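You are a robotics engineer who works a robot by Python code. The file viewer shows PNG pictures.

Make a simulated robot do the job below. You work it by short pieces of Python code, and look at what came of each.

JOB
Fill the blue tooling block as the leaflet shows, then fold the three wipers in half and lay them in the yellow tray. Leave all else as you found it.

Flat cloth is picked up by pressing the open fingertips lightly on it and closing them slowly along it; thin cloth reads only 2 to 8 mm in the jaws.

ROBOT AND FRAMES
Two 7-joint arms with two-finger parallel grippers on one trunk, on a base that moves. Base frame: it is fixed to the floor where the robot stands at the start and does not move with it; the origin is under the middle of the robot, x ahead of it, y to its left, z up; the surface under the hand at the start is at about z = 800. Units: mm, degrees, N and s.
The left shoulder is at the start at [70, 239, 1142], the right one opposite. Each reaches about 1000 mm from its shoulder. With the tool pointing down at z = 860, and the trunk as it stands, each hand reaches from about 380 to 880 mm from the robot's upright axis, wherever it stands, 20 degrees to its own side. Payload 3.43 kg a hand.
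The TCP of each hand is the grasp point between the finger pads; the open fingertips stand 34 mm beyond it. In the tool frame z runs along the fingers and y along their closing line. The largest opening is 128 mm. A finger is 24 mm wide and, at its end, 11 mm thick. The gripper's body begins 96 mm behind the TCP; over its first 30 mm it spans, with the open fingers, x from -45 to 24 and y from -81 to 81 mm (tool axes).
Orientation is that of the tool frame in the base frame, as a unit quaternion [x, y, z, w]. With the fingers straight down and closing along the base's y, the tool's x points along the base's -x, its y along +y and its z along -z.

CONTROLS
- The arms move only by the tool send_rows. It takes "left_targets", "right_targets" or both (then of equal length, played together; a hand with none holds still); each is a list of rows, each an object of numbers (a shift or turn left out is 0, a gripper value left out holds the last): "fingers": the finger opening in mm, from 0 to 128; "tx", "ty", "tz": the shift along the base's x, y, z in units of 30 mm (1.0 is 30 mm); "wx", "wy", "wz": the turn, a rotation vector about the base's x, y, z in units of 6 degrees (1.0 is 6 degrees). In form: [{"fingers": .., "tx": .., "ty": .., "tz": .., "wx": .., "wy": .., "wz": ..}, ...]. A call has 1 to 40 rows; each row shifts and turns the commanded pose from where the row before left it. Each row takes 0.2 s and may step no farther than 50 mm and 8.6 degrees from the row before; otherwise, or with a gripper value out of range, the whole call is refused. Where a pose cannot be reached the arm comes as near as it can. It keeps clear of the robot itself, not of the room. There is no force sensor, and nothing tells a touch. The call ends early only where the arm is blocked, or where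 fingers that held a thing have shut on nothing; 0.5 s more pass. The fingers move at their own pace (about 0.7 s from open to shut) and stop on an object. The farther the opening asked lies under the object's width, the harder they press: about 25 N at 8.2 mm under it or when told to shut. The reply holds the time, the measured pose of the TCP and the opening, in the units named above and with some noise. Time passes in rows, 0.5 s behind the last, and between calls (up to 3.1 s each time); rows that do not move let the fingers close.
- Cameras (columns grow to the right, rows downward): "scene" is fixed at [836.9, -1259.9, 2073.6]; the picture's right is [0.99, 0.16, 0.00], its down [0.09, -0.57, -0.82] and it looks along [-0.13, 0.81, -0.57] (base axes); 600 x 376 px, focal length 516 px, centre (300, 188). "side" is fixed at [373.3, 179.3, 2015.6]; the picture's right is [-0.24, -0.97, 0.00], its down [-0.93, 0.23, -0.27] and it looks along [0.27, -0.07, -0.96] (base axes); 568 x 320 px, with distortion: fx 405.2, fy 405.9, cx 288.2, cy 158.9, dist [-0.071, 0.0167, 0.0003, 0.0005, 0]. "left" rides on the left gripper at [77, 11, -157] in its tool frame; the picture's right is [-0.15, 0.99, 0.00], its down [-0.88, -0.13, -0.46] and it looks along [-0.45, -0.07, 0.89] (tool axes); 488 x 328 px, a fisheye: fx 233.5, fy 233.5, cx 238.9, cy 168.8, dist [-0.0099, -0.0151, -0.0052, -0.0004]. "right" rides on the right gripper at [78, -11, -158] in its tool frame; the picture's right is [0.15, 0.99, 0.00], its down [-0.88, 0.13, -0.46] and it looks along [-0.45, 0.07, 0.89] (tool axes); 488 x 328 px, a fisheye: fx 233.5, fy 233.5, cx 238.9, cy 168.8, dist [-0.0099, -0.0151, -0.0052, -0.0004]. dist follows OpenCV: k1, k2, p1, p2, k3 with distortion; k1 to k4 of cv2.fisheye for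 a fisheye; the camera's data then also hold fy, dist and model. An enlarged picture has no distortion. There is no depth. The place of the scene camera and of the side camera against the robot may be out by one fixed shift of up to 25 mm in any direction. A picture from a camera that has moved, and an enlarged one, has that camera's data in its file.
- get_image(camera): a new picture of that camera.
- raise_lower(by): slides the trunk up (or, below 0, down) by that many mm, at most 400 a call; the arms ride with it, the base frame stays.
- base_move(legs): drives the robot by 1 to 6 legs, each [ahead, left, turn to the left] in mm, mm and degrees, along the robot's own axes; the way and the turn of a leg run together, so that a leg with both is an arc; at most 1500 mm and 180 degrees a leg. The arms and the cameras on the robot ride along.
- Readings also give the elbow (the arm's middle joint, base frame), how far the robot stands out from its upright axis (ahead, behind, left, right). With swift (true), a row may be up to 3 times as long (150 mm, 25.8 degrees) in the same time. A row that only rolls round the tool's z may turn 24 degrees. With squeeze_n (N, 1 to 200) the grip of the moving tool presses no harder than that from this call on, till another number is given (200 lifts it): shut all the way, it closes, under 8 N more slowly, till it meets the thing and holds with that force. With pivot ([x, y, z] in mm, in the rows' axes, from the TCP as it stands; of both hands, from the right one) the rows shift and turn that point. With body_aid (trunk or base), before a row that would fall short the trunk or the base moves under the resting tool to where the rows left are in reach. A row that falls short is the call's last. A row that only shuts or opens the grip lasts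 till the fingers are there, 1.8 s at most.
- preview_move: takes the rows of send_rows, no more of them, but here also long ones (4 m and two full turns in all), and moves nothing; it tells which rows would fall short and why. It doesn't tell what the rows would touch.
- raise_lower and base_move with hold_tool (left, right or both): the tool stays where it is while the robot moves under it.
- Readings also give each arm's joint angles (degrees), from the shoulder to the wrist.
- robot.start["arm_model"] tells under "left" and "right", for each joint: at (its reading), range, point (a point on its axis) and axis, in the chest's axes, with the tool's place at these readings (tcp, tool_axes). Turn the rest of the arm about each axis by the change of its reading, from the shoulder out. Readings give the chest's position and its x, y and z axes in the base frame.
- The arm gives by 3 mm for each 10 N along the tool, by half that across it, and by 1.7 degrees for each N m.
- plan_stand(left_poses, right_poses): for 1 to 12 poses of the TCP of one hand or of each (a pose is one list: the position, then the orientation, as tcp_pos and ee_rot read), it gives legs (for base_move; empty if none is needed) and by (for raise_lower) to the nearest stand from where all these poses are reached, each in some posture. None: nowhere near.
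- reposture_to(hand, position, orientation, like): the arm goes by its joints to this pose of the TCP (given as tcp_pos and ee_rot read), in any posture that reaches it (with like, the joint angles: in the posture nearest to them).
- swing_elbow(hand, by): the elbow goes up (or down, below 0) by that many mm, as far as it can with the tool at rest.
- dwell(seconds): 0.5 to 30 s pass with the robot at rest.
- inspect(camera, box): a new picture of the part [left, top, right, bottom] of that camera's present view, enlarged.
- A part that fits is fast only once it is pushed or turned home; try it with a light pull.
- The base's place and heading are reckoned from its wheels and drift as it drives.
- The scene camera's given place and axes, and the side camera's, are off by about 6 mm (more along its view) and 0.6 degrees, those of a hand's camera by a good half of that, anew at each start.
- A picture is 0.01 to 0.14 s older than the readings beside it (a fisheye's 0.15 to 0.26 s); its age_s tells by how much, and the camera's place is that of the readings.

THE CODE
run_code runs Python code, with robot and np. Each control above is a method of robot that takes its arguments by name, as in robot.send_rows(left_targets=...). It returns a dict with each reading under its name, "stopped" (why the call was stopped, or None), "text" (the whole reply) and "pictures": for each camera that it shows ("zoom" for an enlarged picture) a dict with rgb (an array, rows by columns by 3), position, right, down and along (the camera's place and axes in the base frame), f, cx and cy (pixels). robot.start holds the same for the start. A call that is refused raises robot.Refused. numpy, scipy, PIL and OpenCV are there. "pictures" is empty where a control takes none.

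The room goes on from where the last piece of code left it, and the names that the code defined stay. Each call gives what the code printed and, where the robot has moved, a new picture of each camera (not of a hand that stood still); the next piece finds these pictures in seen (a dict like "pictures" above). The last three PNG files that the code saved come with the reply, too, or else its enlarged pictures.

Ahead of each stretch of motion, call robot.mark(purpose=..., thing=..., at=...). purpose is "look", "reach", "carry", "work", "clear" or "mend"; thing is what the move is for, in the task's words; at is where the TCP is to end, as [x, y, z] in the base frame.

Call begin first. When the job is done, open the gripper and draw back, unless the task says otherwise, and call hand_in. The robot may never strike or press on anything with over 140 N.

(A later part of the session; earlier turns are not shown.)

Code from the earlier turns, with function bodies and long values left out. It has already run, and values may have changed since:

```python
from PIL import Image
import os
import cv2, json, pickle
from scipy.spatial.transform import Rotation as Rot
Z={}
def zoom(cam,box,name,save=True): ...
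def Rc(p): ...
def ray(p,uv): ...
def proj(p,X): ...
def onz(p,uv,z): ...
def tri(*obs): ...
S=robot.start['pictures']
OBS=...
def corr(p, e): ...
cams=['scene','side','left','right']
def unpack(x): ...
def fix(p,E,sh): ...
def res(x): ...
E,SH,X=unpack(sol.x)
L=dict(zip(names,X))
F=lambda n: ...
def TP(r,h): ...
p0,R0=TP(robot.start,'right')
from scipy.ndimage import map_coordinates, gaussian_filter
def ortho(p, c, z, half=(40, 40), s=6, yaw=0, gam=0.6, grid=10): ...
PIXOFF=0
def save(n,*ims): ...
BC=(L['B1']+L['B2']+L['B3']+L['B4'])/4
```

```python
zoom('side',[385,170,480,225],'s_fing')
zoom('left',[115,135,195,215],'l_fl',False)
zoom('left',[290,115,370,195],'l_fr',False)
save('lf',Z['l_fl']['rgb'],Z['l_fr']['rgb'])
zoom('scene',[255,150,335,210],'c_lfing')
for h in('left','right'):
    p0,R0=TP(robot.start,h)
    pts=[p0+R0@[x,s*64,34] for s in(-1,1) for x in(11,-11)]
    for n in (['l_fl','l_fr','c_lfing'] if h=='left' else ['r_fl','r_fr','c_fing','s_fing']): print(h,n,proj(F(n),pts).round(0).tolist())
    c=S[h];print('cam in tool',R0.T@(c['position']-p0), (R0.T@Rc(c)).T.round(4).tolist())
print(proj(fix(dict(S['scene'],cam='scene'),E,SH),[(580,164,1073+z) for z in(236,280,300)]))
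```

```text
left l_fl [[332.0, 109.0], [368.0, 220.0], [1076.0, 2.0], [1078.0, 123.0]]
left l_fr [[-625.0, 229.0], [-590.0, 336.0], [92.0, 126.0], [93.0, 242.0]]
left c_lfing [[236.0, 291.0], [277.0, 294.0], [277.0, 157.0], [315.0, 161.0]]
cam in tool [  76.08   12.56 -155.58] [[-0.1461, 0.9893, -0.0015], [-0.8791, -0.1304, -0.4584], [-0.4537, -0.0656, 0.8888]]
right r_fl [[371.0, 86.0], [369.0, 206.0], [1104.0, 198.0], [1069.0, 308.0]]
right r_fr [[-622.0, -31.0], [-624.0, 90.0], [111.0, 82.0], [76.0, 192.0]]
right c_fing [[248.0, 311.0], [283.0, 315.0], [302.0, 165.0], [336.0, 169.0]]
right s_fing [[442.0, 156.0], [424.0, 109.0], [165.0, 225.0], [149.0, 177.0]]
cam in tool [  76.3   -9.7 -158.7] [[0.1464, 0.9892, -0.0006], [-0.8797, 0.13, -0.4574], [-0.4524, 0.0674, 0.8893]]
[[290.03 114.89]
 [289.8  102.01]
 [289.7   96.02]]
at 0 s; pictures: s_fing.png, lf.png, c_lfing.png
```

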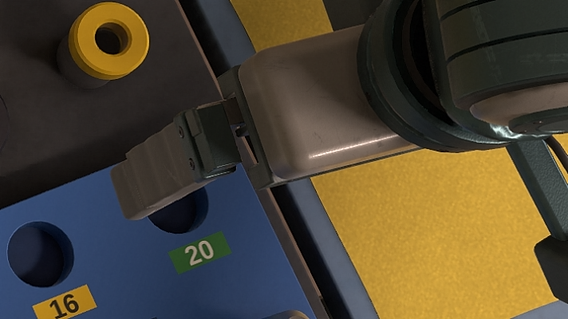

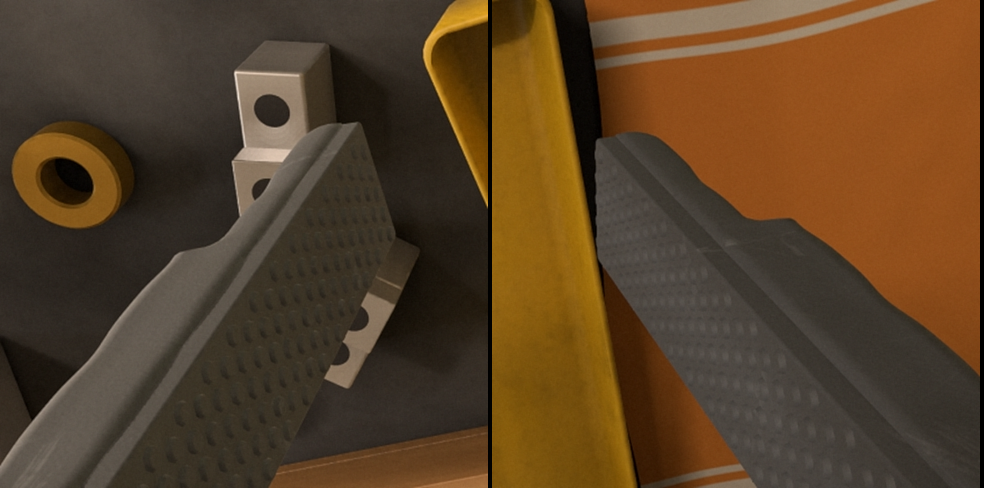

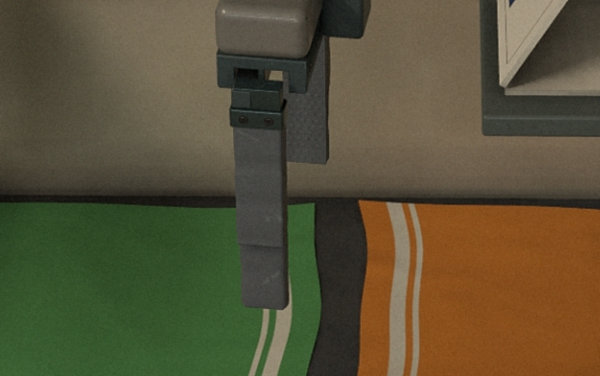

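```python
lib=r'''
from scipy.spatial import ConvexHull
PR={};V={}   # priors, values
def par(n,v,s=1e3): PR[n]=(float(v),float(s));V[n]=float(v)
def par6(n,sr,st):
    for i in range(6): par(f'{n}{i}',0,np.radians(sr) if i<3 else (st if np.isscalar(st) else st[i-3]))
def g6(v,n): return np.array([v[f'{n}{i}'] for i in range(6)])
def CAM(p,v=None):
    v=v or V;e=g6(v,p['cam']);
    if p.get('stop'): e=e+g6(v,p['stop'])
    q=corr(p,e)
    if p['cam'] in('scene','side'): q['position']=q['position']+[v['sh0'],v['sh1'],v['sh2']]
    return q
def circ(c,r,z,n=48,a0=0,a1=360):
    t=np.radians(np.linspace(a0,a1,n,endpoint=(a1-a0)<360));return np.c_[c[0]+r*np.cos(t),c[1]+r*np.sin(t),np.full(n,z)]
def seg(a,b,n=10,m=.12):
    t=np.linspace(m,1-m,n)[:,None];return np.array(a,float)*(1-t)+np.array(b,float)*t
def place(P,x,y,z,yaw):
    a=np.radians(yaw);c,s=np.cos(a),np.sin(a);P=np.atleast_2d(np.array(P,float))
    return np.c_[x+c*P[:,0]-s*P[:,1],y+s*P[:,0]+c*P[:,1],z+P[:,2]]
def smooth(p):
    if 'sm' not in p: p['sm']=gaussian_filter((p['rgb']/255.)**.7*255,(.8,.8,0))
    return p['sm']
def findedge(p,uv,nrm,w,thr=2.0):
    im=smooth(p);H,W=im.shape[:2];s=np.arange(-w-1,w+1.01,.25);tg=np.c_[-nrm[:,1],nrm[:,0]];pr=0
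    for k in(-1.5,0,1.5):
        q=uv[:,None,:]+k*tg[:,None,:]+s[None,:,None]*nrm[:,None,:]-.5
        pr=pr+np.stack([map_coordinates(im[...,c],[q[...,1],q[...,0]],order=1,mode='nearest') for c in range(3)],-1)/3
    g=np.linalg.norm(pr[:,4:]-pr[:,:-4],axis=-1);s=s[2:-2]
    i=np.argmax(g*np.exp(-.5*(s/(w*1.0))**2),1);r=np.arange(len(uv))
    for _ in range(4):
        j=np.clip(i,1,len(s)-2);i=j+np.argmax(np.stack([g[r,j-1],g[r,j],g[r,j+1]],1),1)-1
    ok=(i>0)&(i<len(s)-1);i=np.clip(i,1,len(s)-2);a,b,c=g[r,i-1],g[r,i],g[r,i+1]
    d=s[i]+.25*np.clip(.5*(a-c)/np.minimum(a-2*b+c,-1e-6),-1,1)
    o=uv+d[:,None]*nrm
    ok&=(b>thr)&(uv[:,0]>4)&(uv[:,0]<W-4)&(uv[:,1]>4)&(uv[:,1]<H-4)
    return o,ok
class Track(dict):
    def __init__(s,d): s.d=d;s.used=set()
    def __getitem__(s,k): s.used.add(k);return s.d[k]
    def __bool__(s): return True
class Ob:
    # mode: 'pt' (picked), 'curve' (list of polylines), 'hull' (silhouette of a convex body)
    def __init__(s,pic,fn,mode,uv=None,sig=1.,keep=None,tag='',thr=2.0):
        s.pic,s.fn,s.mode,s.sig,s.keep,s.tag,s.thr=pic,fn,mode,sig,keep,tag,thr
        s.uv=None if uv is None else np.array(uv,float).reshape(-1,2)
    def px(s,v):
        X=s.fn(v);X=np.vstack(X) if isinstance(X,list) else X
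        return proj(CAM(Z[s.pic],v),X)
    def sample(s,w):
        if s.mode=='pt': return
        p=Z[s.pic]
        if s.mode=='curve':
            C=CAM(p);U=[proj(C,X) for X in s.fn(V)];T=np.vstack([np.gradient(u,axis=0) for u in U]);U=np.vstack(U)
        else:
            Q=s.px(V);h=Q[ConvexHull(Q).vertices];h=np.vstack([h,h[:1]]);d=np.diff(h,axis=0);l=np.linalg.norm(d,axis=1);cl=np.r_[0,np.cumsum(l)]
            t=np.linspace(0,cl[-1],90,endpoint=False)+1e-3;k=np.searchsorted(cl,t)-1;T=d[k];U=h[k]+T*((t-cl[k])/l[k])[:,None]
        N=np.c_[T[:,1],-T[:,0]];N/=np.linalg.norm(N,axis=1)[:,None]
        o,ok=findedge(p,U,N,w,s.thr)
        if s.keep: ok&=s.keep(U,N,CAM(p))
        s.model=U;s.idx=np.where(ok)[0];s.uv=o[ok];s.n=N[ok]
    def res(s,v):
        Q=s.px(v)
        if s.mode=='pt': return ((Q-s.uv)/s.sig).ravel()
        if s.mode=='curve': return np.sum((Q[s.idx]-s.uv)*s.n,1)/s.sig
        return ((s.n@Q.T).max(1)-np.sum(s.uv*s.n,1))/s.sig
def solve(obs,free=None,it=6):
    deps=[]
    for o in obs: t=Track(V);o.res(t);deps.append(t.used)
    ks=sorted(set().union(*deps));
    if free is not None: ks=[k for k in ks if any(k.startswith(f) for f in free)]
    ix={k:i for i,k in enumerate(ks)};m=np.array([PR[k][0] for k in ks]);sg=np.array([PR[k][1] for k in ks])
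    for _ in range(it):
        x=np.array([V[k] for k in ks]);H=np.diag(1/sg**2);g=(x-m)/sg**2
        for o,d in zip(obs,deps):
            r=o.res(V);kk=[k for k in d if k in ix]
            if not len(r) or not kk: continue
            J=np.zeros((len(r),len(kk)))
            for j,k in enumerate(kk):
                h=min(1e-2,PR[k][1]*1e-2);V[k]+=h;J[:,j]=(o.res(V)-r)/h;V[k]-=h
            w=1/(1+(r/(2. if o.mode=='pt' else .8))**2);ii=[ix[k] for k in kk]
            H[np.ix_(ii,ii)]+=J.T@(J*w[:,None]);g[ii]+=J.T@(w*r)
        dx=-np.linalg.solve(H,g)
        for k,a in zip(ks,dx): V[k]+=a
    return dict(zip(ks,np.sqrt(np.diag(np.linalg.inv(H)))))
def fit(obs,free=None,ws=(6,3,2),new=None,it=3):
    for w in ws:
        for o in (new if new is not None else obs): o.sample(w)
        sd=solve(obs,free,it)
    return sd
def show(obs,pic,name=None,s=2,gam=.6,crop=None):
    im=cv2.resize((255*(Z[pic]['rgb']/255.)**gam).astype(np.uint8),None,fx=s,fy=s,interpolation=cv2.INTER_CUBIC)
    for o in obs:
        if o.pic!=pic or o.uv is None: continue
        r=o.res(V)*o.sig
        if o.mode=='pt':
            for u in o.px(V): cv2.drawMarker(im,tuple(int(a) for a in u*s),(255,0,255),0,8)
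        else:
            for u,n,e in zip(o.uv,o.n,r): cv2.circle(im,tuple(int(a) for a in (u+n*e)*s),1,(0,255,0) if abs(e)<.7 else (255,0,0),-1)
    if crop: im=im[crop[1]*s:crop[3]*s,crop[0]*s:crop[2]*s]
    if name: save(name,im)
    return im
def rep(sd,pre): print('  '.join(f'{k}={V[k] if PR[k][1]>.05 else np.degrees(V[k]):.2f}({sd[k] if PR[k][1]>.05 else np.degrees(sd[k]):.2f})' for k in sd if any(k.startswith(p) for p in pre)))
'''
exec(lib)
for c in cams:
    f=1 if c in('scene','side') else .55
    par6(c,.45*f,np.array([4,4,8])*f)
    for i in range(6): V[f'{c}{i}']=E[c][i]
for i in range(3): par(f'sh{i}',0,14);V[f'sh{i}']=SH[i]
par('zt',797,5)
for n,v,s in [('Bx',BC[0],50),('By',BC[1],50),('Bz',821,20),('Byaw',7.4,10),('b_hw',115,3),('b_hl',72,3),('b_l0',10,2),('b_l1',22,2),('b_lw',15,2),('b_sp',75,3),('b_hu',44,3),('b_hr',16.7,2),('b_pu',-34,3),('b_pl',28.7,2),('b_pw',13.3,2),('b_pv',29,3),('b_ps',56,3),('b_nu',-34,3),('b_nv',-82,3),('b_nh',55,5)]: par(n,v,s)
def BP(v,P,b='B'): return place(P,v[b+'x'],v[b+'y'],v[b+'z'],v[b+'yaw'])
def rect(u0,u1,v0,v1,n=8,z=0,sides=(0,1,2,3)):
    c=[(u0,v0,z),(u0,v1,z),(u1,v1,z),(u1,v0,z)];return [seg(c[i],c[(i+1)%4],n) for i in sides]
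def f_labels(v,b='B',ks=(-1,0,1)): return [BP(v,s,b) for k in ks for s in rect(v['b_l0'],v['b_l1'],k*v['b_sp']-v['b_lw'],k*v['b_sp']+v['b_lw'],6)]
def f_outline(v,b='B',sides=(0,1,2,3)): return [BP(v,s,b) for s in rect(-v['b_hl'],v['b_hl'],-v['b_hw'],v['b_hw'],20,0,sides)]
def f_holes(v,b='B',ks=(-1,0,1)): return [BP(v,circ((v['b_hu'],k*v['b_sp']),v['b_hr'],0,36),b) for k in ks]
def f_pockets(v,b='B',ks=(-1,0,1)): return [BP(v,s,b) for k in ks for s in rect(v['b_pu']-v['b_pl'],v['b_pu']+v['b_pl'],v['b_pv']+k*v['b_ps']-v['b_pw'],v['b_pv']+k*v['b_ps']+v['b_pw'],8)]
ALL=[]
# picked landmarks
for k in OBS:
    if k in('B1','B2','B3','B4','H12','H16','H20'): continue
    for a,x in zip('xyz',L[k]): par(f'L{k}{a}',x,100)
    fn=(lambda v,k=k: np.array([[v[f'L{k}x'],v[f'L{k}y'],v['zt']+1]])) if k[1]=='_' else (lambda v,k=k: np.array([[v[f'L{k}{a}'] for a in 'xyz']]))
    for n,uv in OBS[k]: ALL.append(Ob(n,fn,'pt',np.array(uv)+.5,2.5 if k[1]=='_' else 1.))
# fingers
par('f_w',11,1.5);par('f_z',34,1.0);par('f_y',0,2);par('f_x',0,1.0)
CT={'left':np.array([77,11,-157.]),'right':np.array([78,-11,-158.])}
RT={h:Rot.from_quat(robot.start[h+'_ee_rot']).as_matrix().T@Rc(S[h]) for h in CT}
def toolpose(p):
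    R=Rc(p)@RT[p['cam']].T;return p['position']-R@CT[p['cam']],R
def f_tip(h,pic,s,op,xs=(1,-1)):
    p0,R0=toolpose(Z[pic])
    return lambda v: np.array([p0+R0@[v['f_x']+x*v['f_w'],s*(op/2+v['f_y']),v['f_z']] for x in xs])
ALL+=[Ob('r_fl',f_tip('right','r_fl',-1,128),'pt',[(402,117),(400,240)],2.5),Ob('r_fr',f_tip('right','r_fl',1,128),'pt',[(119,107),(84,215)],2.5),
 Ob('l_fl',f_tip('left','l_fl',-1,128),'pt',[(358,124),(394,237)],2.5),Ob('l_fr',f_tip('left','l_fl',1,128),'pt',[(105,139),(106,258)],2.5),
 Ob('c_fing',f_tip('right','r_fl',1,128),'pt',[(314,168),(352,171)],2.5),Ob('c_lfing',f_tip('left','l_fl',1,128),'pt',[(287,161),(328,163)],2.5)]
zoom('side',[350,197,445,255],'s_b1',False);zoom('scene',[195,262,295,335],'c_b1',False);zoom('left',[50,45,135,115],'l_b1',False)
BO=[]
for n in ['r0_a','r0_b','r0_c','r0_d','s_block','c_block','l_b1']:
    BO+=[Ob(n,f_labels,'curve',sig=1.5)]
    if n[0]=='r': BO+=[Ob(n,f_outline,'curve',sig=2.),Ob(n,f_holes,'curve',sig=3.),Ob(n,f_pockets,'curve',sig=3.)]
    else: BO+=[Ob(n,f_holes,'curve',sig=3.)]
ALL+=BO
import time;t=time.time();sd=fit(ALL,ws=(4,2.5));print(time.time()-t)
rep(sd,cams+['sh','zt','f_']);rep(sd,['B','b_'])
show(BO,'r0_b','o1');show(BO,'l_b1','o2');show(BO,'s_block','o3')
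```

```text
1.1674351692199707
f_w=11.56(0.19)  f_x=-0.71(0.87)  f_y=0.23(0.43)  f_z=34.20(0.93)  left0=0.31(0.15)  left1=-0.53(0.10)  left2=0.20(0.07)  left3=0.20(0.50)  left4=-3.22(0.97)  left5=-7.00(1.58)  right0=0.12(0.15)  right1=-0.10(0.12)  right2=-0.42(0.09)  right3=-3.84(0.54)  right4=0.18(0.99)  right5=-4.27(1.52)  scene0=-0.21(0.13)  scene1=-0.01(0.14)  scene2=0.38(0.15)  scene3=-2.89(3.66)  scene4=-0.25(3.58)  scene5=-1.31(5.56)  sh0=-0.06(4.84)  sh1=0.74(5.04)  sh2=-20.25(5.35)  side0=0.16(0.24)  side1=-0.22(0.25)  side2=0.09(0.13)  side3=-1.29(3.68)  side4=-1.94(3.70)  side5=10.71(4.73)  zt=798.34(2.37)
Bx=428.21(1.12)  By=-148.10(0.34)  Byaw=7.24(0.10)  Bz=826.25(1.37)  b_hl=71.77(0.17)  b_hr=16.55(0.07)  b_hu=43.87(0.15)  b_hw=114.68(0.23)  b_l0=10.01(0.12)  b_l1=22.01(0.12)  b_lw=15.00(0.05)  b_pl=28.78(0.11)  b_ps=55.79(0.16)  b_pu=-34.03(0.15)  b_pv=28.71(0.14)  b_pw=13.17(0.10)  b_sp=74.92(0.13)
at 0 s; pictures: o1.png, o2.png, o3.png
```

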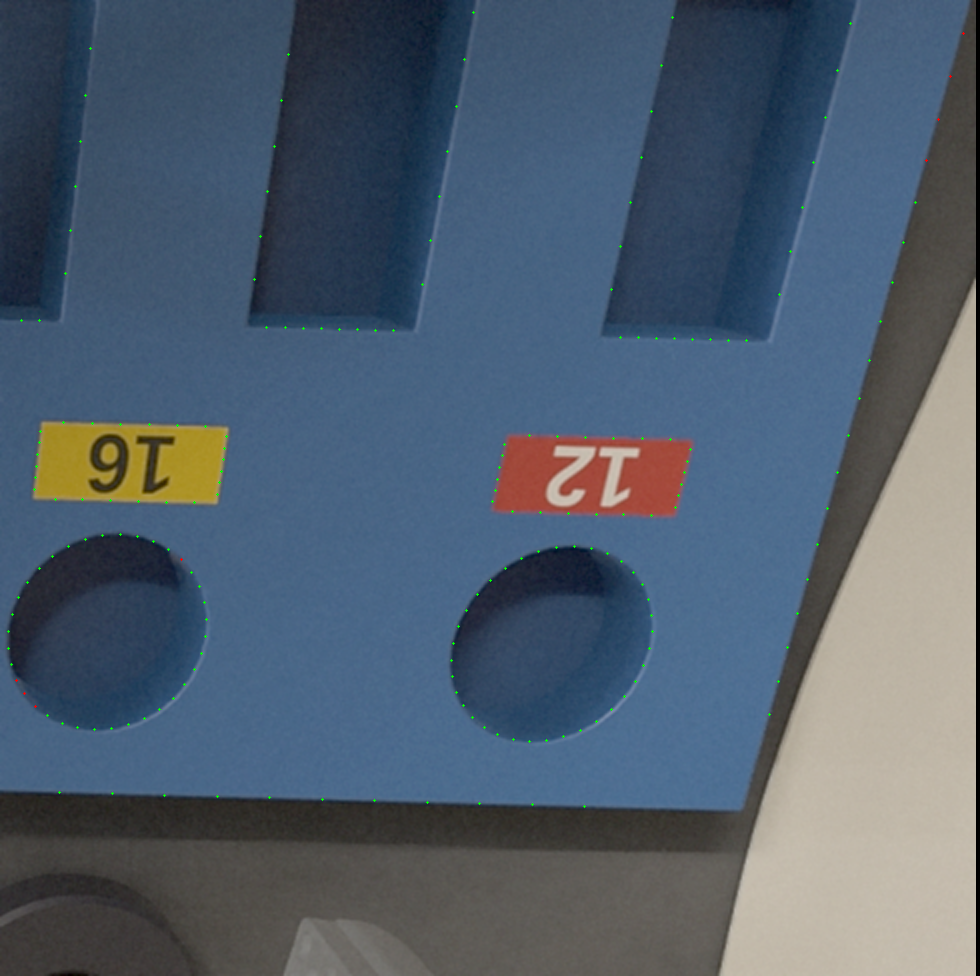

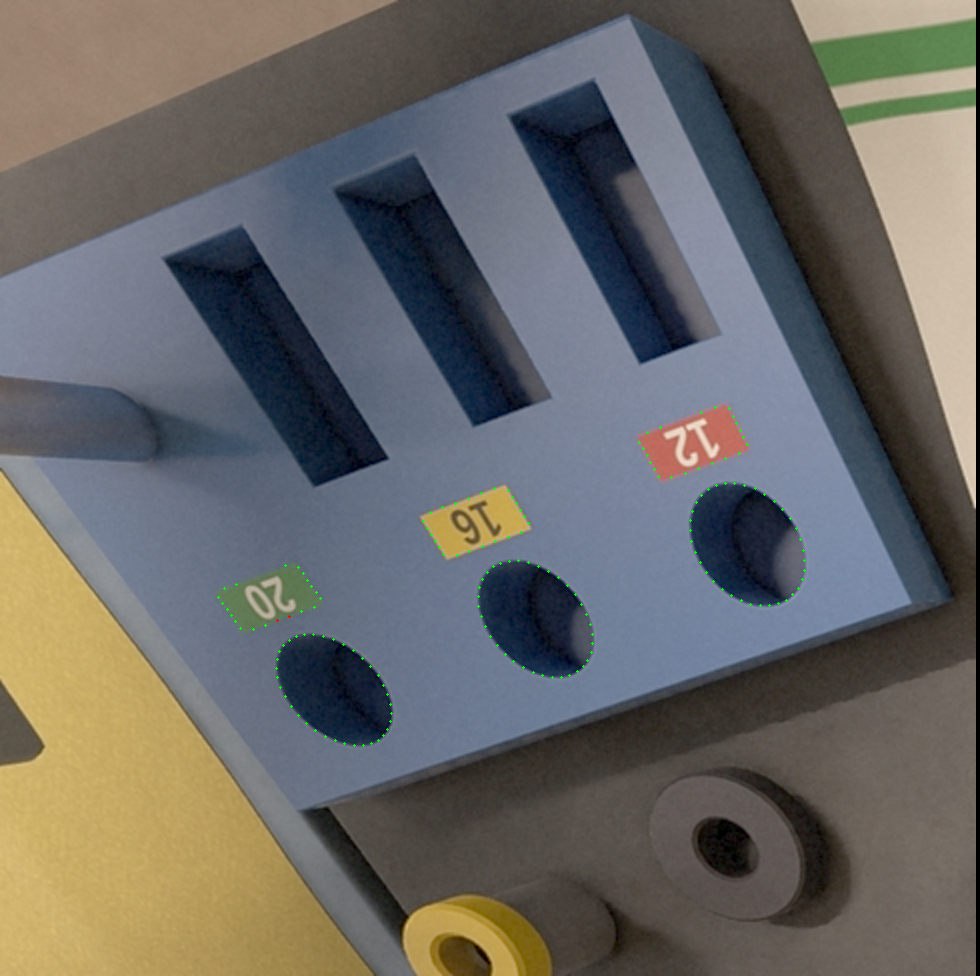

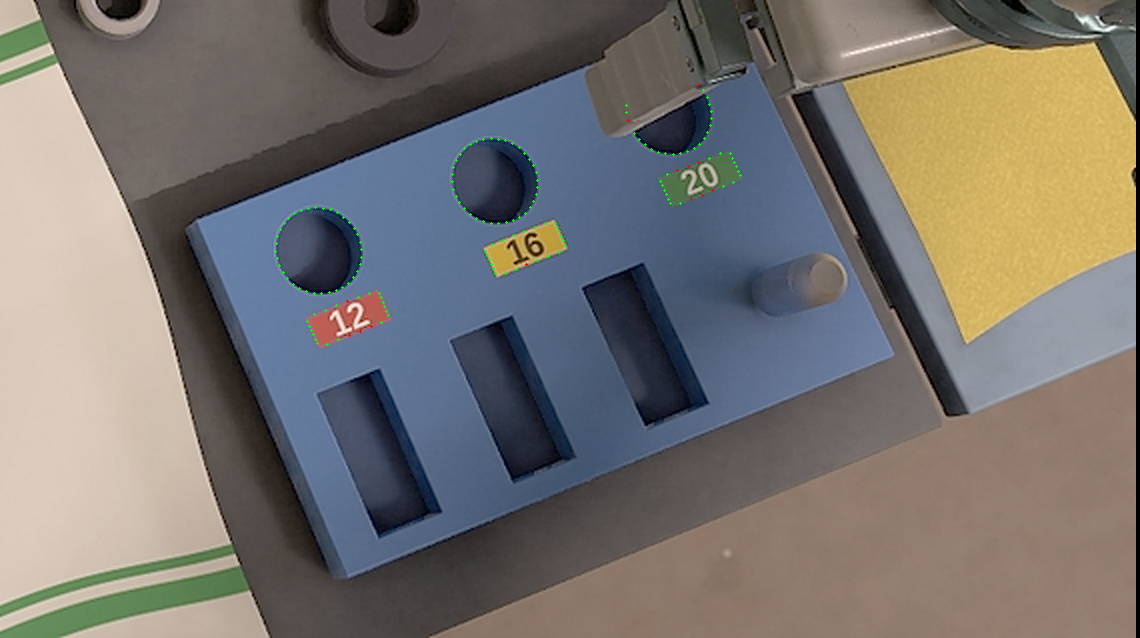

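```python
def Lm(k): return np.array([V[f'L{k}{a}'] for a in 'xyz'])
for k in OBS:
    if f'L{k}x' in V and k[1]!='_': print(k,Lm(k))
for n,v,s in [('s_r',19,2),('s_c',1.5,.3),('s_ch',11,3),('s_h',48,4),('s_sr',15.5,2),('s_sc',1.5,1)]: par(n,v,s)
def revol(prof,n=72): return np.vstack([circ((0,0),r,z,n) for r,z in prof])
def POSE(v,k,P):
    # part frame origin k+x,y,z ; optional tilt k+a,k+b (deg) and yaw
    P=np.atleast_2d(P)
    if k+'yaw' in V: P=place(P,0,0,0,v[k+'yaw'])
    if k+'a' in V: P=P@Rot.from_rotvec(np.radians([v[k+'a'],v[k+'b'],0])).as_matrix().T
    return P+[v[k+'x'],v[k+'y'],v[k+'z']]
def f_cap(k): return lambda v: POSE(v,k,revol([(v['s_r']-v['s_c'],0),(v['s_r'],-v['s_c']),(v['s_r'],-v['s_ch'])]))
def f_shank(k): return lambda v: POSE(v,k,revol([(v['s_sr'],-v['s_ch']),(v['s_sr'],-v['s_h']+v['s_sc']),(v['s_sr']-v['s_sc'],-v['s_h'])]))
def outside(fn,m=3):
    def keep(U,N,C):
        Q=proj(C,fn(V));h=ConvexHull(Q);return (U@h.equations[:,:2].T+h.equations[:,2]).max(1)>m
    return keep
def sleeve_obs(pic,k,shank=True):
    o=[Ob(pic,f_cap(k),'hull',sig=2.)]
    if shank:o+=[Ob(pic,f_shank(k),'hull',sig=2.5,keep=outside(f_cap(k)),thr=1.2)]
    return o
zoom('left',[60,115,140,195],'l_p1',False)
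SO=[]
for k,pics in [('LSY',['r0_e','s_parts','c_parts','l_p1']),('LSG',['r0_e','s_parts','c_parts','l_p1']),('LSR',['s_rack','c_parts'])]:
    for n in pics: SO+=sleeve_obs(n,k)
ALL+=SO
sd=fit(ALL,ws=(6,4,2.5),new=SO)
rep(sd,cams+['sh','zt','f_']);rep(sd,['B','s_','LS'])
show(SO,'r0_e','o1');show(SO,'c_parts','o2');show(SO,'l_p1','o3')
```

```text
PIN [ 404.36 -233.82  880.25]
SY [ 565.42 -204.86  848.05]
SG [ 637.66 -207.44  847.61]
RB [ 660.7  -107.19  812.41]
RK [ 548.41 -127.17  812.7 ]
RS [579.77 -23.19 810.19]
SR [ 752.1  -106.03  848.08]
J1lo [637.02  -7.87 832.67]
J1hi [664.08 -13.43 844.52]
J2hi [719.71   1.33 844.99]
J2lo [741.21 -16.33 832.86]
J3hi [ 742.49 -187.05  844.98]
J3lo [ 770.16 -189.49  833.42]
BR [ 850.97 -138.97  925.6 ]
f_w=11.57(0.19)  f_x=-0.67(0.87)  f_y=0.35(0.41)  f_z=34.25(0.92)  left0=0.27(0.12)  left1=-0.56(0.10)  left2=0.22(0.06)  left3=0.33(0.48)  left4=-3.42(0.94)  left5=-7.51(1.52)  right0=0.23(0.13)  right1=-0.09(0.10)  right2=-0.39(0.08)  right3=-3.88(0.49)  right4=0.58(0.95)  right5=-4.42(1.44)  scene0=-0.21(0.11)  scene1=-0.08(0.12)  scene2=0.49(0.12)  scene3=-3.19(3.52)  scene4=0.06(3.53)  scene5=-1.95(5.18)  sh0=2.57(4.23)  sh1=1.79(4.62)  sh2=-20.32(5.10)  side0=0.03(0.20)  side1=-0.10(0.21)  side2=0.13(0.11)  side3=-1.83(3.59)  side4=-2.31(3.57)  side5=10.50(4.47)  zt=798.44(2.35)
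Bx=427.79(1.07)  By=-148.13(0.32)  Byaw=7.21(0.09)  Bz=826.62(1.32)  LSGx=637.53(1.05)  LSGy=-207.83(0.42)  LSGz=848.49(1.34)  LSRx=751.79(1.09)  LSRy=-106.26(0.55)  LSRz=849.01(1.38)  LSYx=565.38(1.04)  LSYy=-205.22(0.36)  LSYz=848.33(1.33)  s_c=1.09(0.24)  s_ch=12.14(0.30)  s_h=49.27(1.03)  s_r=18.96(0.06)  s_sc=1.42(0.97)  s_sr=15.94(0.10)
at 0 s; pictures: o1.png, o2.png, o3.png
```

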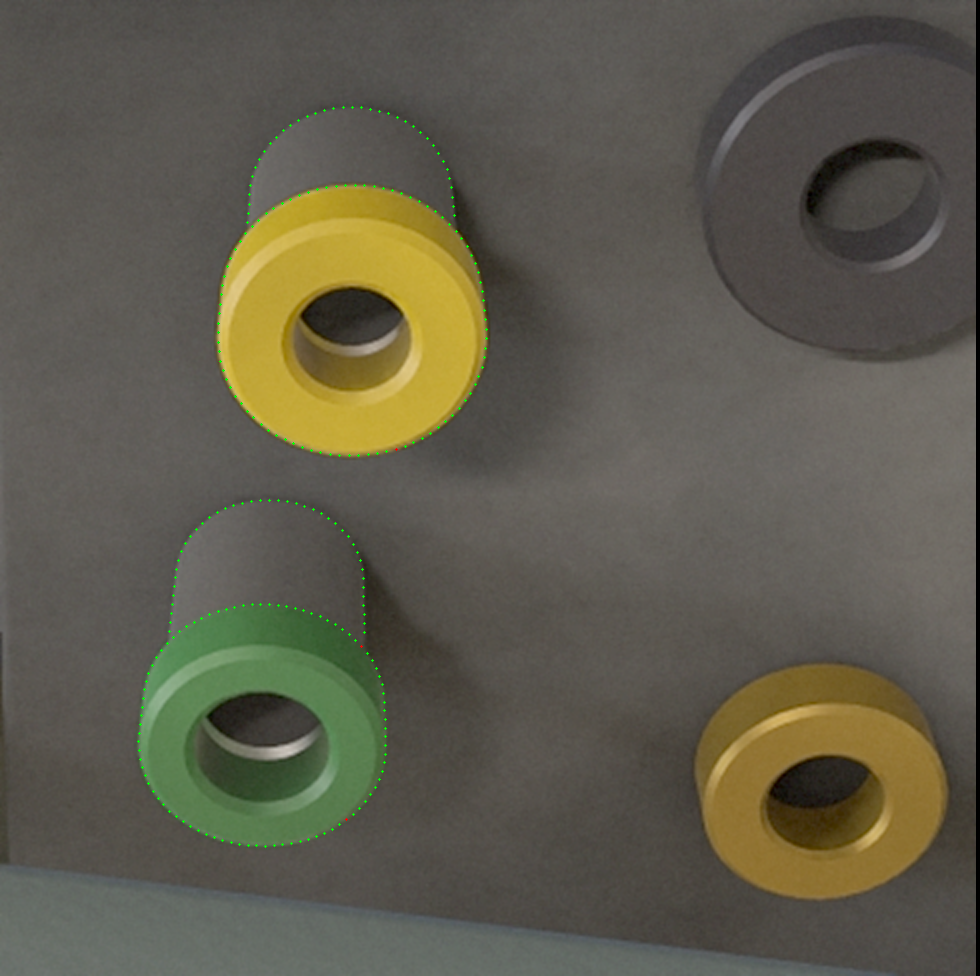

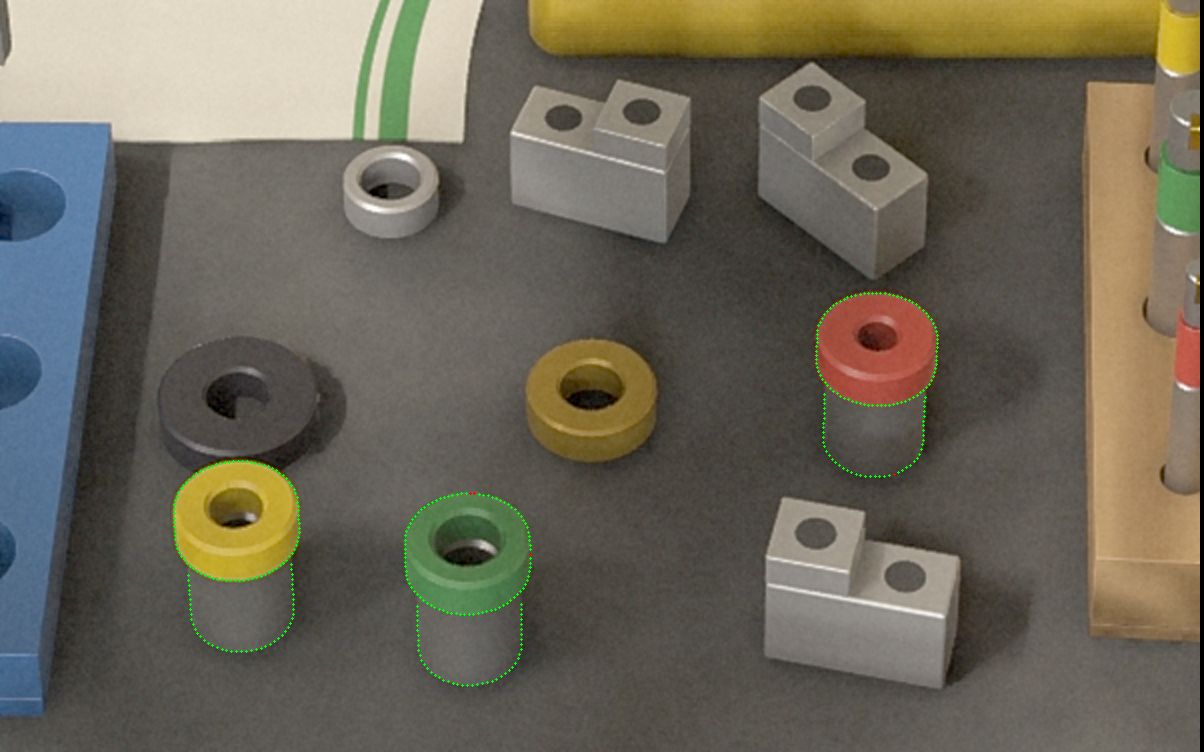

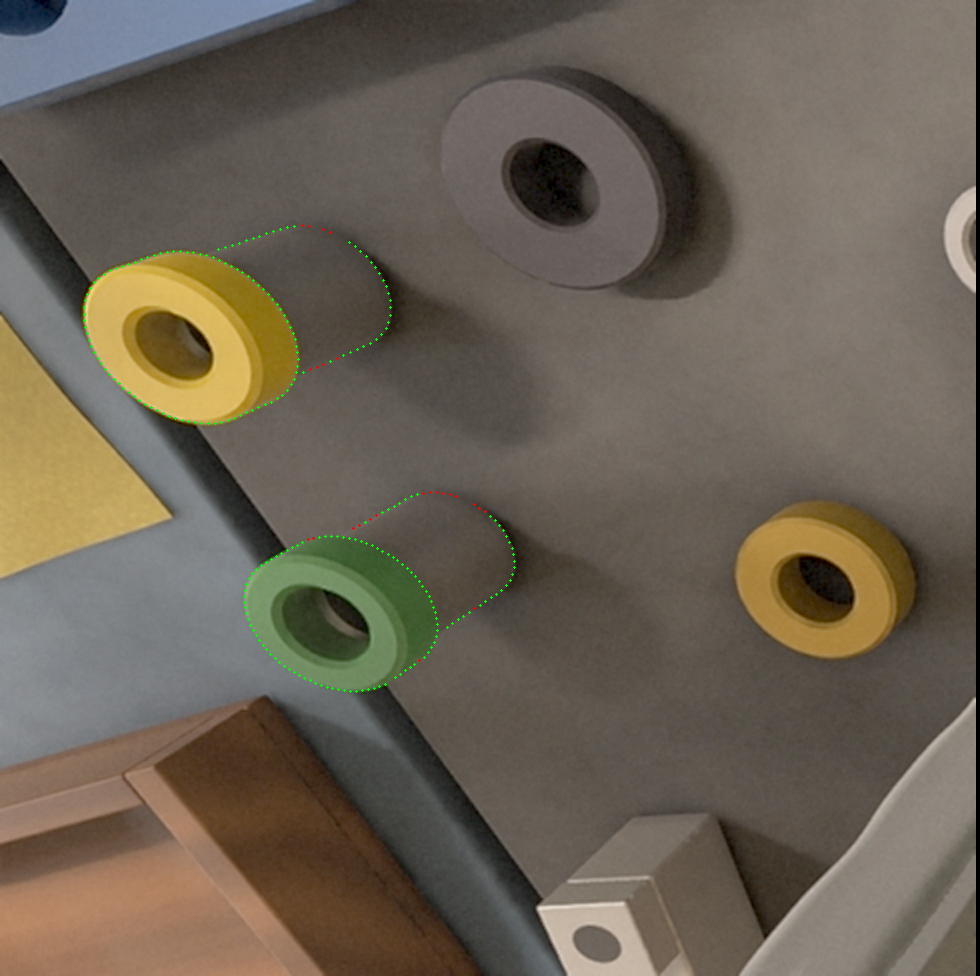

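```python
mlib=r'''
from scipy.spatial.transform import Slerp
RD=np.diag([-1.,1,-1])
def ORI(yaw=0,pitch=0,roll=0):
    # pitch>0: fingers lean to point ahead (along the hand's heading); roll>0: fingers lean to point left
    return Rot.from_euler('z',yaw,degrees=True).as_matrix()@Rot.from_euler('y',-pitch,degrees=True).as_matrix()@Rot.from_euler('x',roll,degrees=True).as_matrix()@RD
def dense(p0,R0,wps,blend=25):
    # wps: (pos,R or None,fingers or None,speed mm/row)
    P=[np.array(p0,float)];Rs=[R0];
    for w in wps: P.append(np.array(w[0],float));Rs.append(Rs[-1] if len(w)<2 or w[1] is None else w[1])
    n=len(wps);s=np.linspace(0,n,n*200+1);k=np.minimum(s.astype(int),n-1);f=s-k
    P=np.array(P);X=P[k]*(1-f[:,None])+P[k+1]*f[:,None];Ln=np.linalg.norm(np.diff(P,axis=0),axis=1)
    for i in range(1,n):
        if min(Ln[i-1],Ln[i])<1e-6: continue
        b=min(blend,.45*Ln[i-1],.45*Ln[i]);a0,a1=b/Ln[i-1],b/Ln[i]
        if b<=0: continue
        A=P[i]+(P[i-1]-P[i])*a0;B=P[i]+(P[i+1]-P[i])*a1
        m=(s>i-a0)&(s<i+a1);t=np.where(s[m]<i,.5*(s[m]-i+a0)/a0,.5+.5*(s[m]-i)/a1)[:,None]
        X[m]=(1-t)**2*A+2*t*(1-t)*P[i]+t**2*B
    return s,k,X,Slerp(np.arange(n+1),Rot.from_matrix(Rs))
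def plan(h,wps,v=42,w=8.,blend=25,N=None,start=None):
    p0,R0,f0=start or CMD[h];s,k,X,sl=dense(p0,R0,wps,blend);Q=sl(s)
    vs=np.array([(x[3] if len(x)>3 and x[3] else v) for x in wps],float)[k][1:]
    dl=np.linalg.norm(np.diff(X,axis=0),axis=1);da=np.degrees((Q[1:]*Q[:-1].inv()).magnitude())
    ds=np.maximum(np.maximum(dl,da*v/w),1e-9);vm=ds/np.maximum(np.maximum(dl/vs,da/w),1e-12);vm=np.minimum(vm,v)
    u=np.r_[0,np.minimum(vm[1:],vm[:-1]),0];acc=22.
    for i in range(1,len(u)): u[i]=min(u[i],np.sqrt(u[i-1]**2+2*acc*ds[i-1]))
    for i in range(len(u)-2,-1,-1): u[i]=min(u[i],np.sqrt(u[i+1]**2+2*acc*ds[i]))
    T=np.r_[0,np.cumsum(2*ds/np.maximum(u[1:]+u[:-1],1e-9))];N=N or max(1,int(np.ceil(T[-1])))
    si=np.interp(np.linspace(0,T[-1],N+1),T,s);si[-1]=s[-1];Xi=np.c_[[np.interp(si,s,X[:,j]) for j in range(3)]].T;Qi=sl(si)
    fs=[f0]
    for x in wps: fs.append(fs[-1] if len(x)<3 or x[2] is None else x[2])
    rows=[];fl=f0
    for i in range(N):
        d=(Xi[i+1]-Xi[i])/30;r=np.degrees((Qi[i+1]*Qi[i].inv()).as_rotvec())/6
        row=dict(tx=d[0],ty=d[1],tz=d[2],wx=r[0],wy=r[1],wz=r[2]);row={a:float(b) for a,b in row.items()}
        ft=fs[min(int(np.ceil(si[i+1]-1e-9)),len(wps))]
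        if ft!=fl: row['fingers']=float(ft);fl=ft
        rows.append(row)
    return rows,(Xi[-1],Qi[-1].as_matrix(),fs[-1])
LAST={};NST=[0]
def report(r,hs):
    global LAST;LAST=r;NST[0]+=1
    for h in hs:
        p,R=TP(r,h);e=np.degrees(Rot.from_matrix(R@CMD[h][1].T).as_rotvec())
        print(h,'t',r['time_s'],'tcp',p,'err',p-CMD[h][0],e,'w',r[h+'_gripper_width'],'q',r[h+'_joint angles'],'elb',r[h+'_elbow'],'chest',r['chest position'],'STOP' if r['stopped'] else '',r['stopped'] or '')
        if r['stopped']: print(r['text'])
def go(h,wps,purpose=None,thing=None,v=42,w=8.,blend=25,**kw):
    rows,end=plan(h,wps,v,w,blend)
    if purpose: robot.mark(purpose=purpose,thing=thing,at=[round(float(a),1) for a in end[0]])
    for i in range(0,len(rows),40):
        r=robot.send_rows(**{h+'_targets':rows[i:i+40]},**kw)
        if r['stopped']: break
    CMD[h]=end;report(r,[h])
    if r['stopped']: CMD[h]=(*TP(r,h),end[2]);raise RuntimeError('stopped')
    return r
def grip(h,f,purpose=None,thing=None,**kw):
    if purpose: robot.mark(purpose=purpose,thing=thing,at=[round(float(a),1) for a in CMD[h][0]])
    r=robot.send_rows(**{h+'_targets':[{'fingers':float(f)}]},**kw);CMD[h]=(CMD[h][0],CMD[h][1],f);report(r,[h]);return r
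def prev(h,wps,start=None,**kw):
    rows,end=plan(h,wps,start=start,**kw);print(len(rows),'rows');print(robot.preview_move(**{h+'_targets':rows[:40]})['text'])
def look(h,X,name,size=84,show_=False):
    # enlarged hand picture centred on the point X
    p=robot.get_image(camera=h)['pictures'][h] if NST[0]!=look.n.get(h) else look.p[h]
    p['cam']=h;look.n[h]=NST[0];look.p[h]=p
    u=proj(CAM(p),X).mean(0);H,W=p['rgb'].shape[:2];sx=size/2;sy=sx if h in CT else sx*H/W
    u=np.clip(u,[sx,sy],[W-sx,H-sy]);q=zoom(h,[u[0]-sx,u[1]-sy,u[0]+sx,u[1]+sy],name,show_)
    if h in CT:
        st=f'j{h[0]}{NST[0]}_';q['stop']=st
        if st+'0' not in V: par6(st,.04,.35)
    return q
look.n={};look.p={}
'''
exec(mlib)
CMD={h:(*toolpose(dict(S[h],cam=h)),128) for h in CT}
print(CMD)
P=Lm('SY')
r=go('right',[((P[0]-8,P[1],945),ORI(),64),((P[0],P[1],900),None,None,25)],'reach','yellow sleeve')
print(r['text']);print(toolpose(dict(r['pictures']['right'],cam='right')) if 'right' in r['pictures'] else r['pictures'].keys())
```

```text
{'left': (array([ 580.93,  165.67, 1071.87]), array([[-1., -0.,  0.],
       [-0.,  1.,  0.],
       [ 0.,  0., -1.]]), 128), 'right': (array([ 475.7 , -218.22, 1007.79]), array([[-1.,  0.,  0.],
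       [-0.,  1., -0.],
       [ 0.,  0., -1.]]), 128)}
right t 2.5 tcp [ 562.6 -206.1  900.2] err [-2.78 -0.88  0.2 ] [ 0.    0.11 -0.11] w 64.4 q [88.1, 43.0, -87.7, 111.7, -91.1, 91.3, -111.3] elb [405.0, -508.0, 1131.0] chest [4.9, -0.2, 1141.1]  
time_s: 2.5
left_tcp_pos: [579.7, 164.2, 1073.3]
left_ee_rot: [-0.001, 1.0, 0.002, 0.0]
left_gripper_width: 128.0
left_joint angles: [109.1, 35.2, -90.5, 101.9, -72.8, 97.0, -112.3]
left_elbow: [419.0, 460.0, 1262.0]
right_tcp_pos: [562.6, -206.1, 900.2]
right_ee_rot: [0.001, 1.0, 0.0, -0.001]
right_gripper_width: 64.4
right_joint angles: [88.1, 43.0, -87.7, 111.7, -91.1, 91.3, -111.3]
right_elbow: [405.0, -508.0, 1131.0]
right joints allow a turn about the tool's z of: [280.0, -60.0]
trunk travel left (down, up): [-622.0, 318.0]
robot x, y, heading: [1.0, -1.2, 0.1]
stands out: [630.0, 300.0, 530.0, 580.0]
chest position: [4.9, -0.2, 1141.1]
chest axes: [[1.0, 0.0, -0.0043], [0.0, 1.0, 0.0002], [0.0043, -0.0002, 1.0]]
dict_keys([])
at 2 s; pictures: scene, right, side
```

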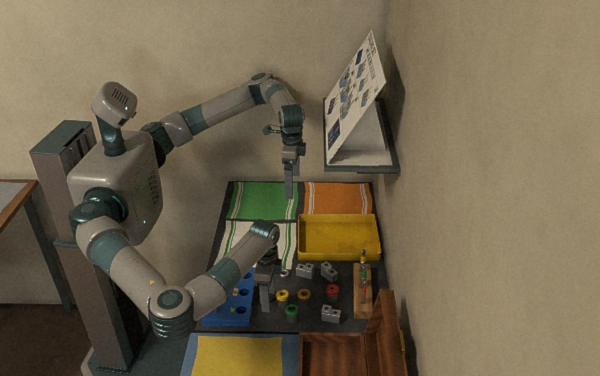

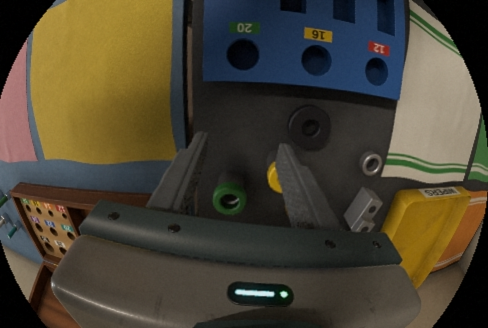

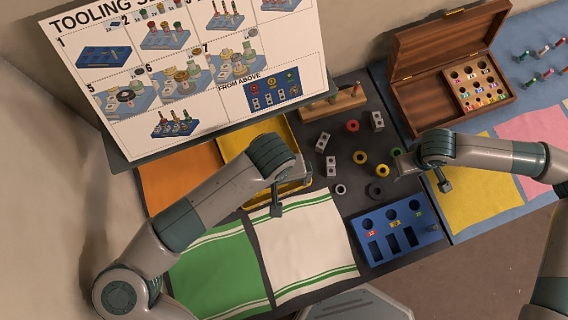

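```python
zoom('scene',[235,255,335,330],'t1');zoom('side',[340,135,450,210],'t2');zoom('right',[180,80,340,240],'t3')
print(plan('right',[((P[0]-8,P[1],945),ORI(),64),((P[0],P[1],900),None,None,25)],start=(*toolpose(dict(S['right'],cam='right')),128))[0])
print(toolpose(Z['t3']))
```

```text
[{'tx': 0.2815202255239266, 'ty': 0.04479693623653039, 'tz': -0.2164111165055677, 'wx': -2.2109335892981243e-16, 'wy': -4.4031236671414176e-17, 'wz': -3.564097961046527e-17, 'fingers': 64.0}, {'tx': 0.8431242215336833, 'ty': 0.13416223264679275, 'tz': -0.6481291132650274, 'wx': -6.621519494275973e-16, 'wy': -1.3186904092827295e-16, 'wz': -1.0674108097507659e-16}, {'tx': 1.0776984872725204, 'ty': 0.17148236507921505, 'tz': -0.8286508529507387, 'wx': -8.464885380295086e-16, 'wy': -1.6858008462139699e-16, 'wz': -1.364567478210858e-16}, {'tx': 0.553351888805192, 'ty': 0.07736198081920993, 'tz': -0.7516243811006537, 'wx': -4.0847373300850465e-16, 'wy': -8.134845704643325e-17, 'wz': -6.584731472729754e-17}, {'tx': 0.1709344139020762, 'ty': 0.005430432444364896, 'tz': -0.7957768372846696, 'wx': 0.0, 'wy': 0.0, 'wz': 0.0}, {'tx': 0.0626369816106679, 'ty': 0.0, 'tz': -0.3523330215600064, 'wx': 0.0, 'wy': 0.0, 'wz': 0.0}]
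(array([ 564.32, -204.86,  900.8 ]), array([[-1.,  0., -0.],
       [ 0.,  1.,  0.],
       [ 0.,  0., -1.]]))
at 2 s; pictures: t1.png, t2.png, t3.png
```

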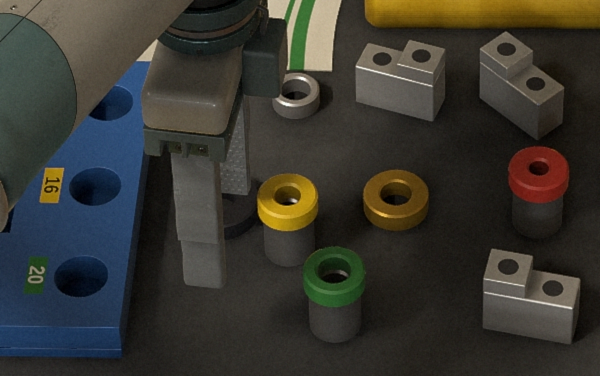

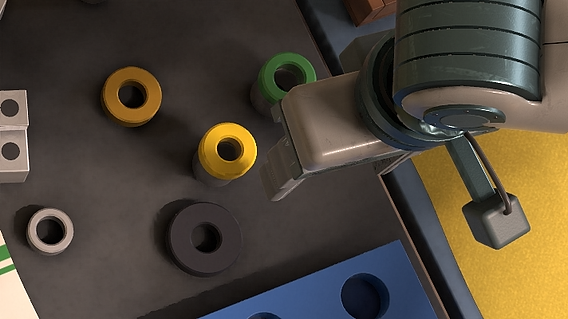

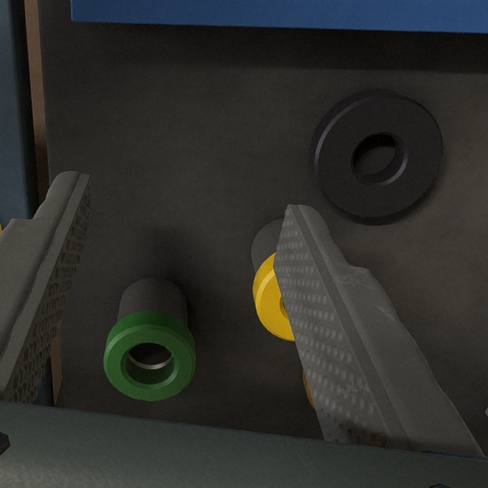

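```python
Pn,e=tri((CAM(Z['t1']),(288,194)),(CAM(Z['t2']),(229,148)));print(Pn,e)
for a,x in zip('xyz',Pn): par('Y1'+a,x,50)
Z['c1']=Z['t1'];Z['s1']=Z['t2']
look('right',BP(V,[(30,-40,0)]),'r1_a',110);look('right',BP(V,[(30,45,0)]),'r1_b',100);look('right',Lm('SG')-[0,0,20],'r1_g')
N1=sleeve_obs('c1','Y1')+sleeve_obs('s1','Y1')+sleeve_obs('r1_g','LSG')
for n in['r1_a','r1_b']: N1+=[Ob(n,f_labels,'curve',sig=1.5),Ob(n,f_outline,'curve',sig=2.),Ob(n,f_holes,'curve',sig=3.),Ob(n,f_pockets,'curve',sig=3.)]
for o in N1: o.sample(8);print(o.pic,len(o.uv),np.median(np.abs(o.res(V)*o.sig)).round(2))
ALL+=N1
sd=fit(ALL,ws=(8,4,2.5),new=N1)
rep(sd,cams+['sh','zt','f_','j']);rep(sd,['B','s_','LS','Y1'])
show(N1,'r1_a','o1');show(N1,'r1_g','o2')
a=robot.get_image(camera='side')['pictures']['side']['rgb'];save('o3',np.clip(np.abs(a.astype(int)-S['side']['rgb'])*3,0,255).astype(np.uint8))
```

```text
[ 599.07 -151.81  848.88] [0.27 0.27]
c1 90 0.88
c1 47 0.92
s1 90 0.4
s1 27 0.43
r1_g 90 1.84
r1_g 41 1.2
r1_a 46 0.65
r1_a 16 2.11
r1_a 72 1.96
r1_a 22 2.7
r1_b 48 1.29
r1_b 31 0.97
r1_b 65 1.37
r1_b 53 0.18
f_w=11.55(0.19)  f_x=-0.58(0.87)  f_y=0.27(0.40)  f_z=34.25(0.92)  jr1_0=-0.01(0.03)  jr1_1=0.01(0.03)  jr1_2=0.01(0.02)  jr1_3=0.02(0.22)  jr1_4=0.34(0.24)  jr1_5=0.31(0.22)  left0=0.34(0.11)  left1=-0.59(0.10)  left2=0.21(0.06)  left3=0.36(0.48)  left4=-3.26(0.93)  left5=-7.25(1.49)  right0=0.30(0.09)  right1=-0.07(0.07)  right2=-0.37(0.08)  right3=-3.91(0.39)  right4=0.75(0.90)  right5=-4.21(1.40)  scene0=-0.20(0.11)  scene1=-0.11(0.11)  scene2=0.56(0.11)  scene3=-2.60(3.48)  scene4=-0.05(3.52)  scene5=-1.44(5.06)  sh0=2.98(4.10)  sh1=2.03(4.54)  sh2=-21.29(5.02)  side0=0.03(0.19)  side1=-0.08(0.20)  side2=0.13(0.10)  side3=-1.47(3.57)  side4=-1.85(3.53)  side5=10.38(4.44)  zt=798.47(2.34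)
Bx=427.60(1.01)  By=-148.06(0.29)  Byaw=7.20(0.08)  Bz=826.86(1.30)  LSGx=637.16(1.01)  LSGy=-207.76(0.35)  LSGz=848.43(1.32)  LSRx=751.36(1.05)  LSRy=-106.29(0.51)  LSRz=848.81(1.35)  LSYx=565.05(1.00)  LSYy=-205.12(0.30)  LSYz=848.38(1.32)  Y1x=598.27(1.01)  Y1y=-152.08(0.35)  Y1z=848.41(1.32)  s_c=1.09(0.23)  s_ch=12.11(0.28)  s_h=49.21(1.02)  s_r=18.95(0.05)  s_sc=1.42(0.97)  s_sr=15.94(0.08)
at 2 s; pictures: o1.png, o2.png, o3.png
```

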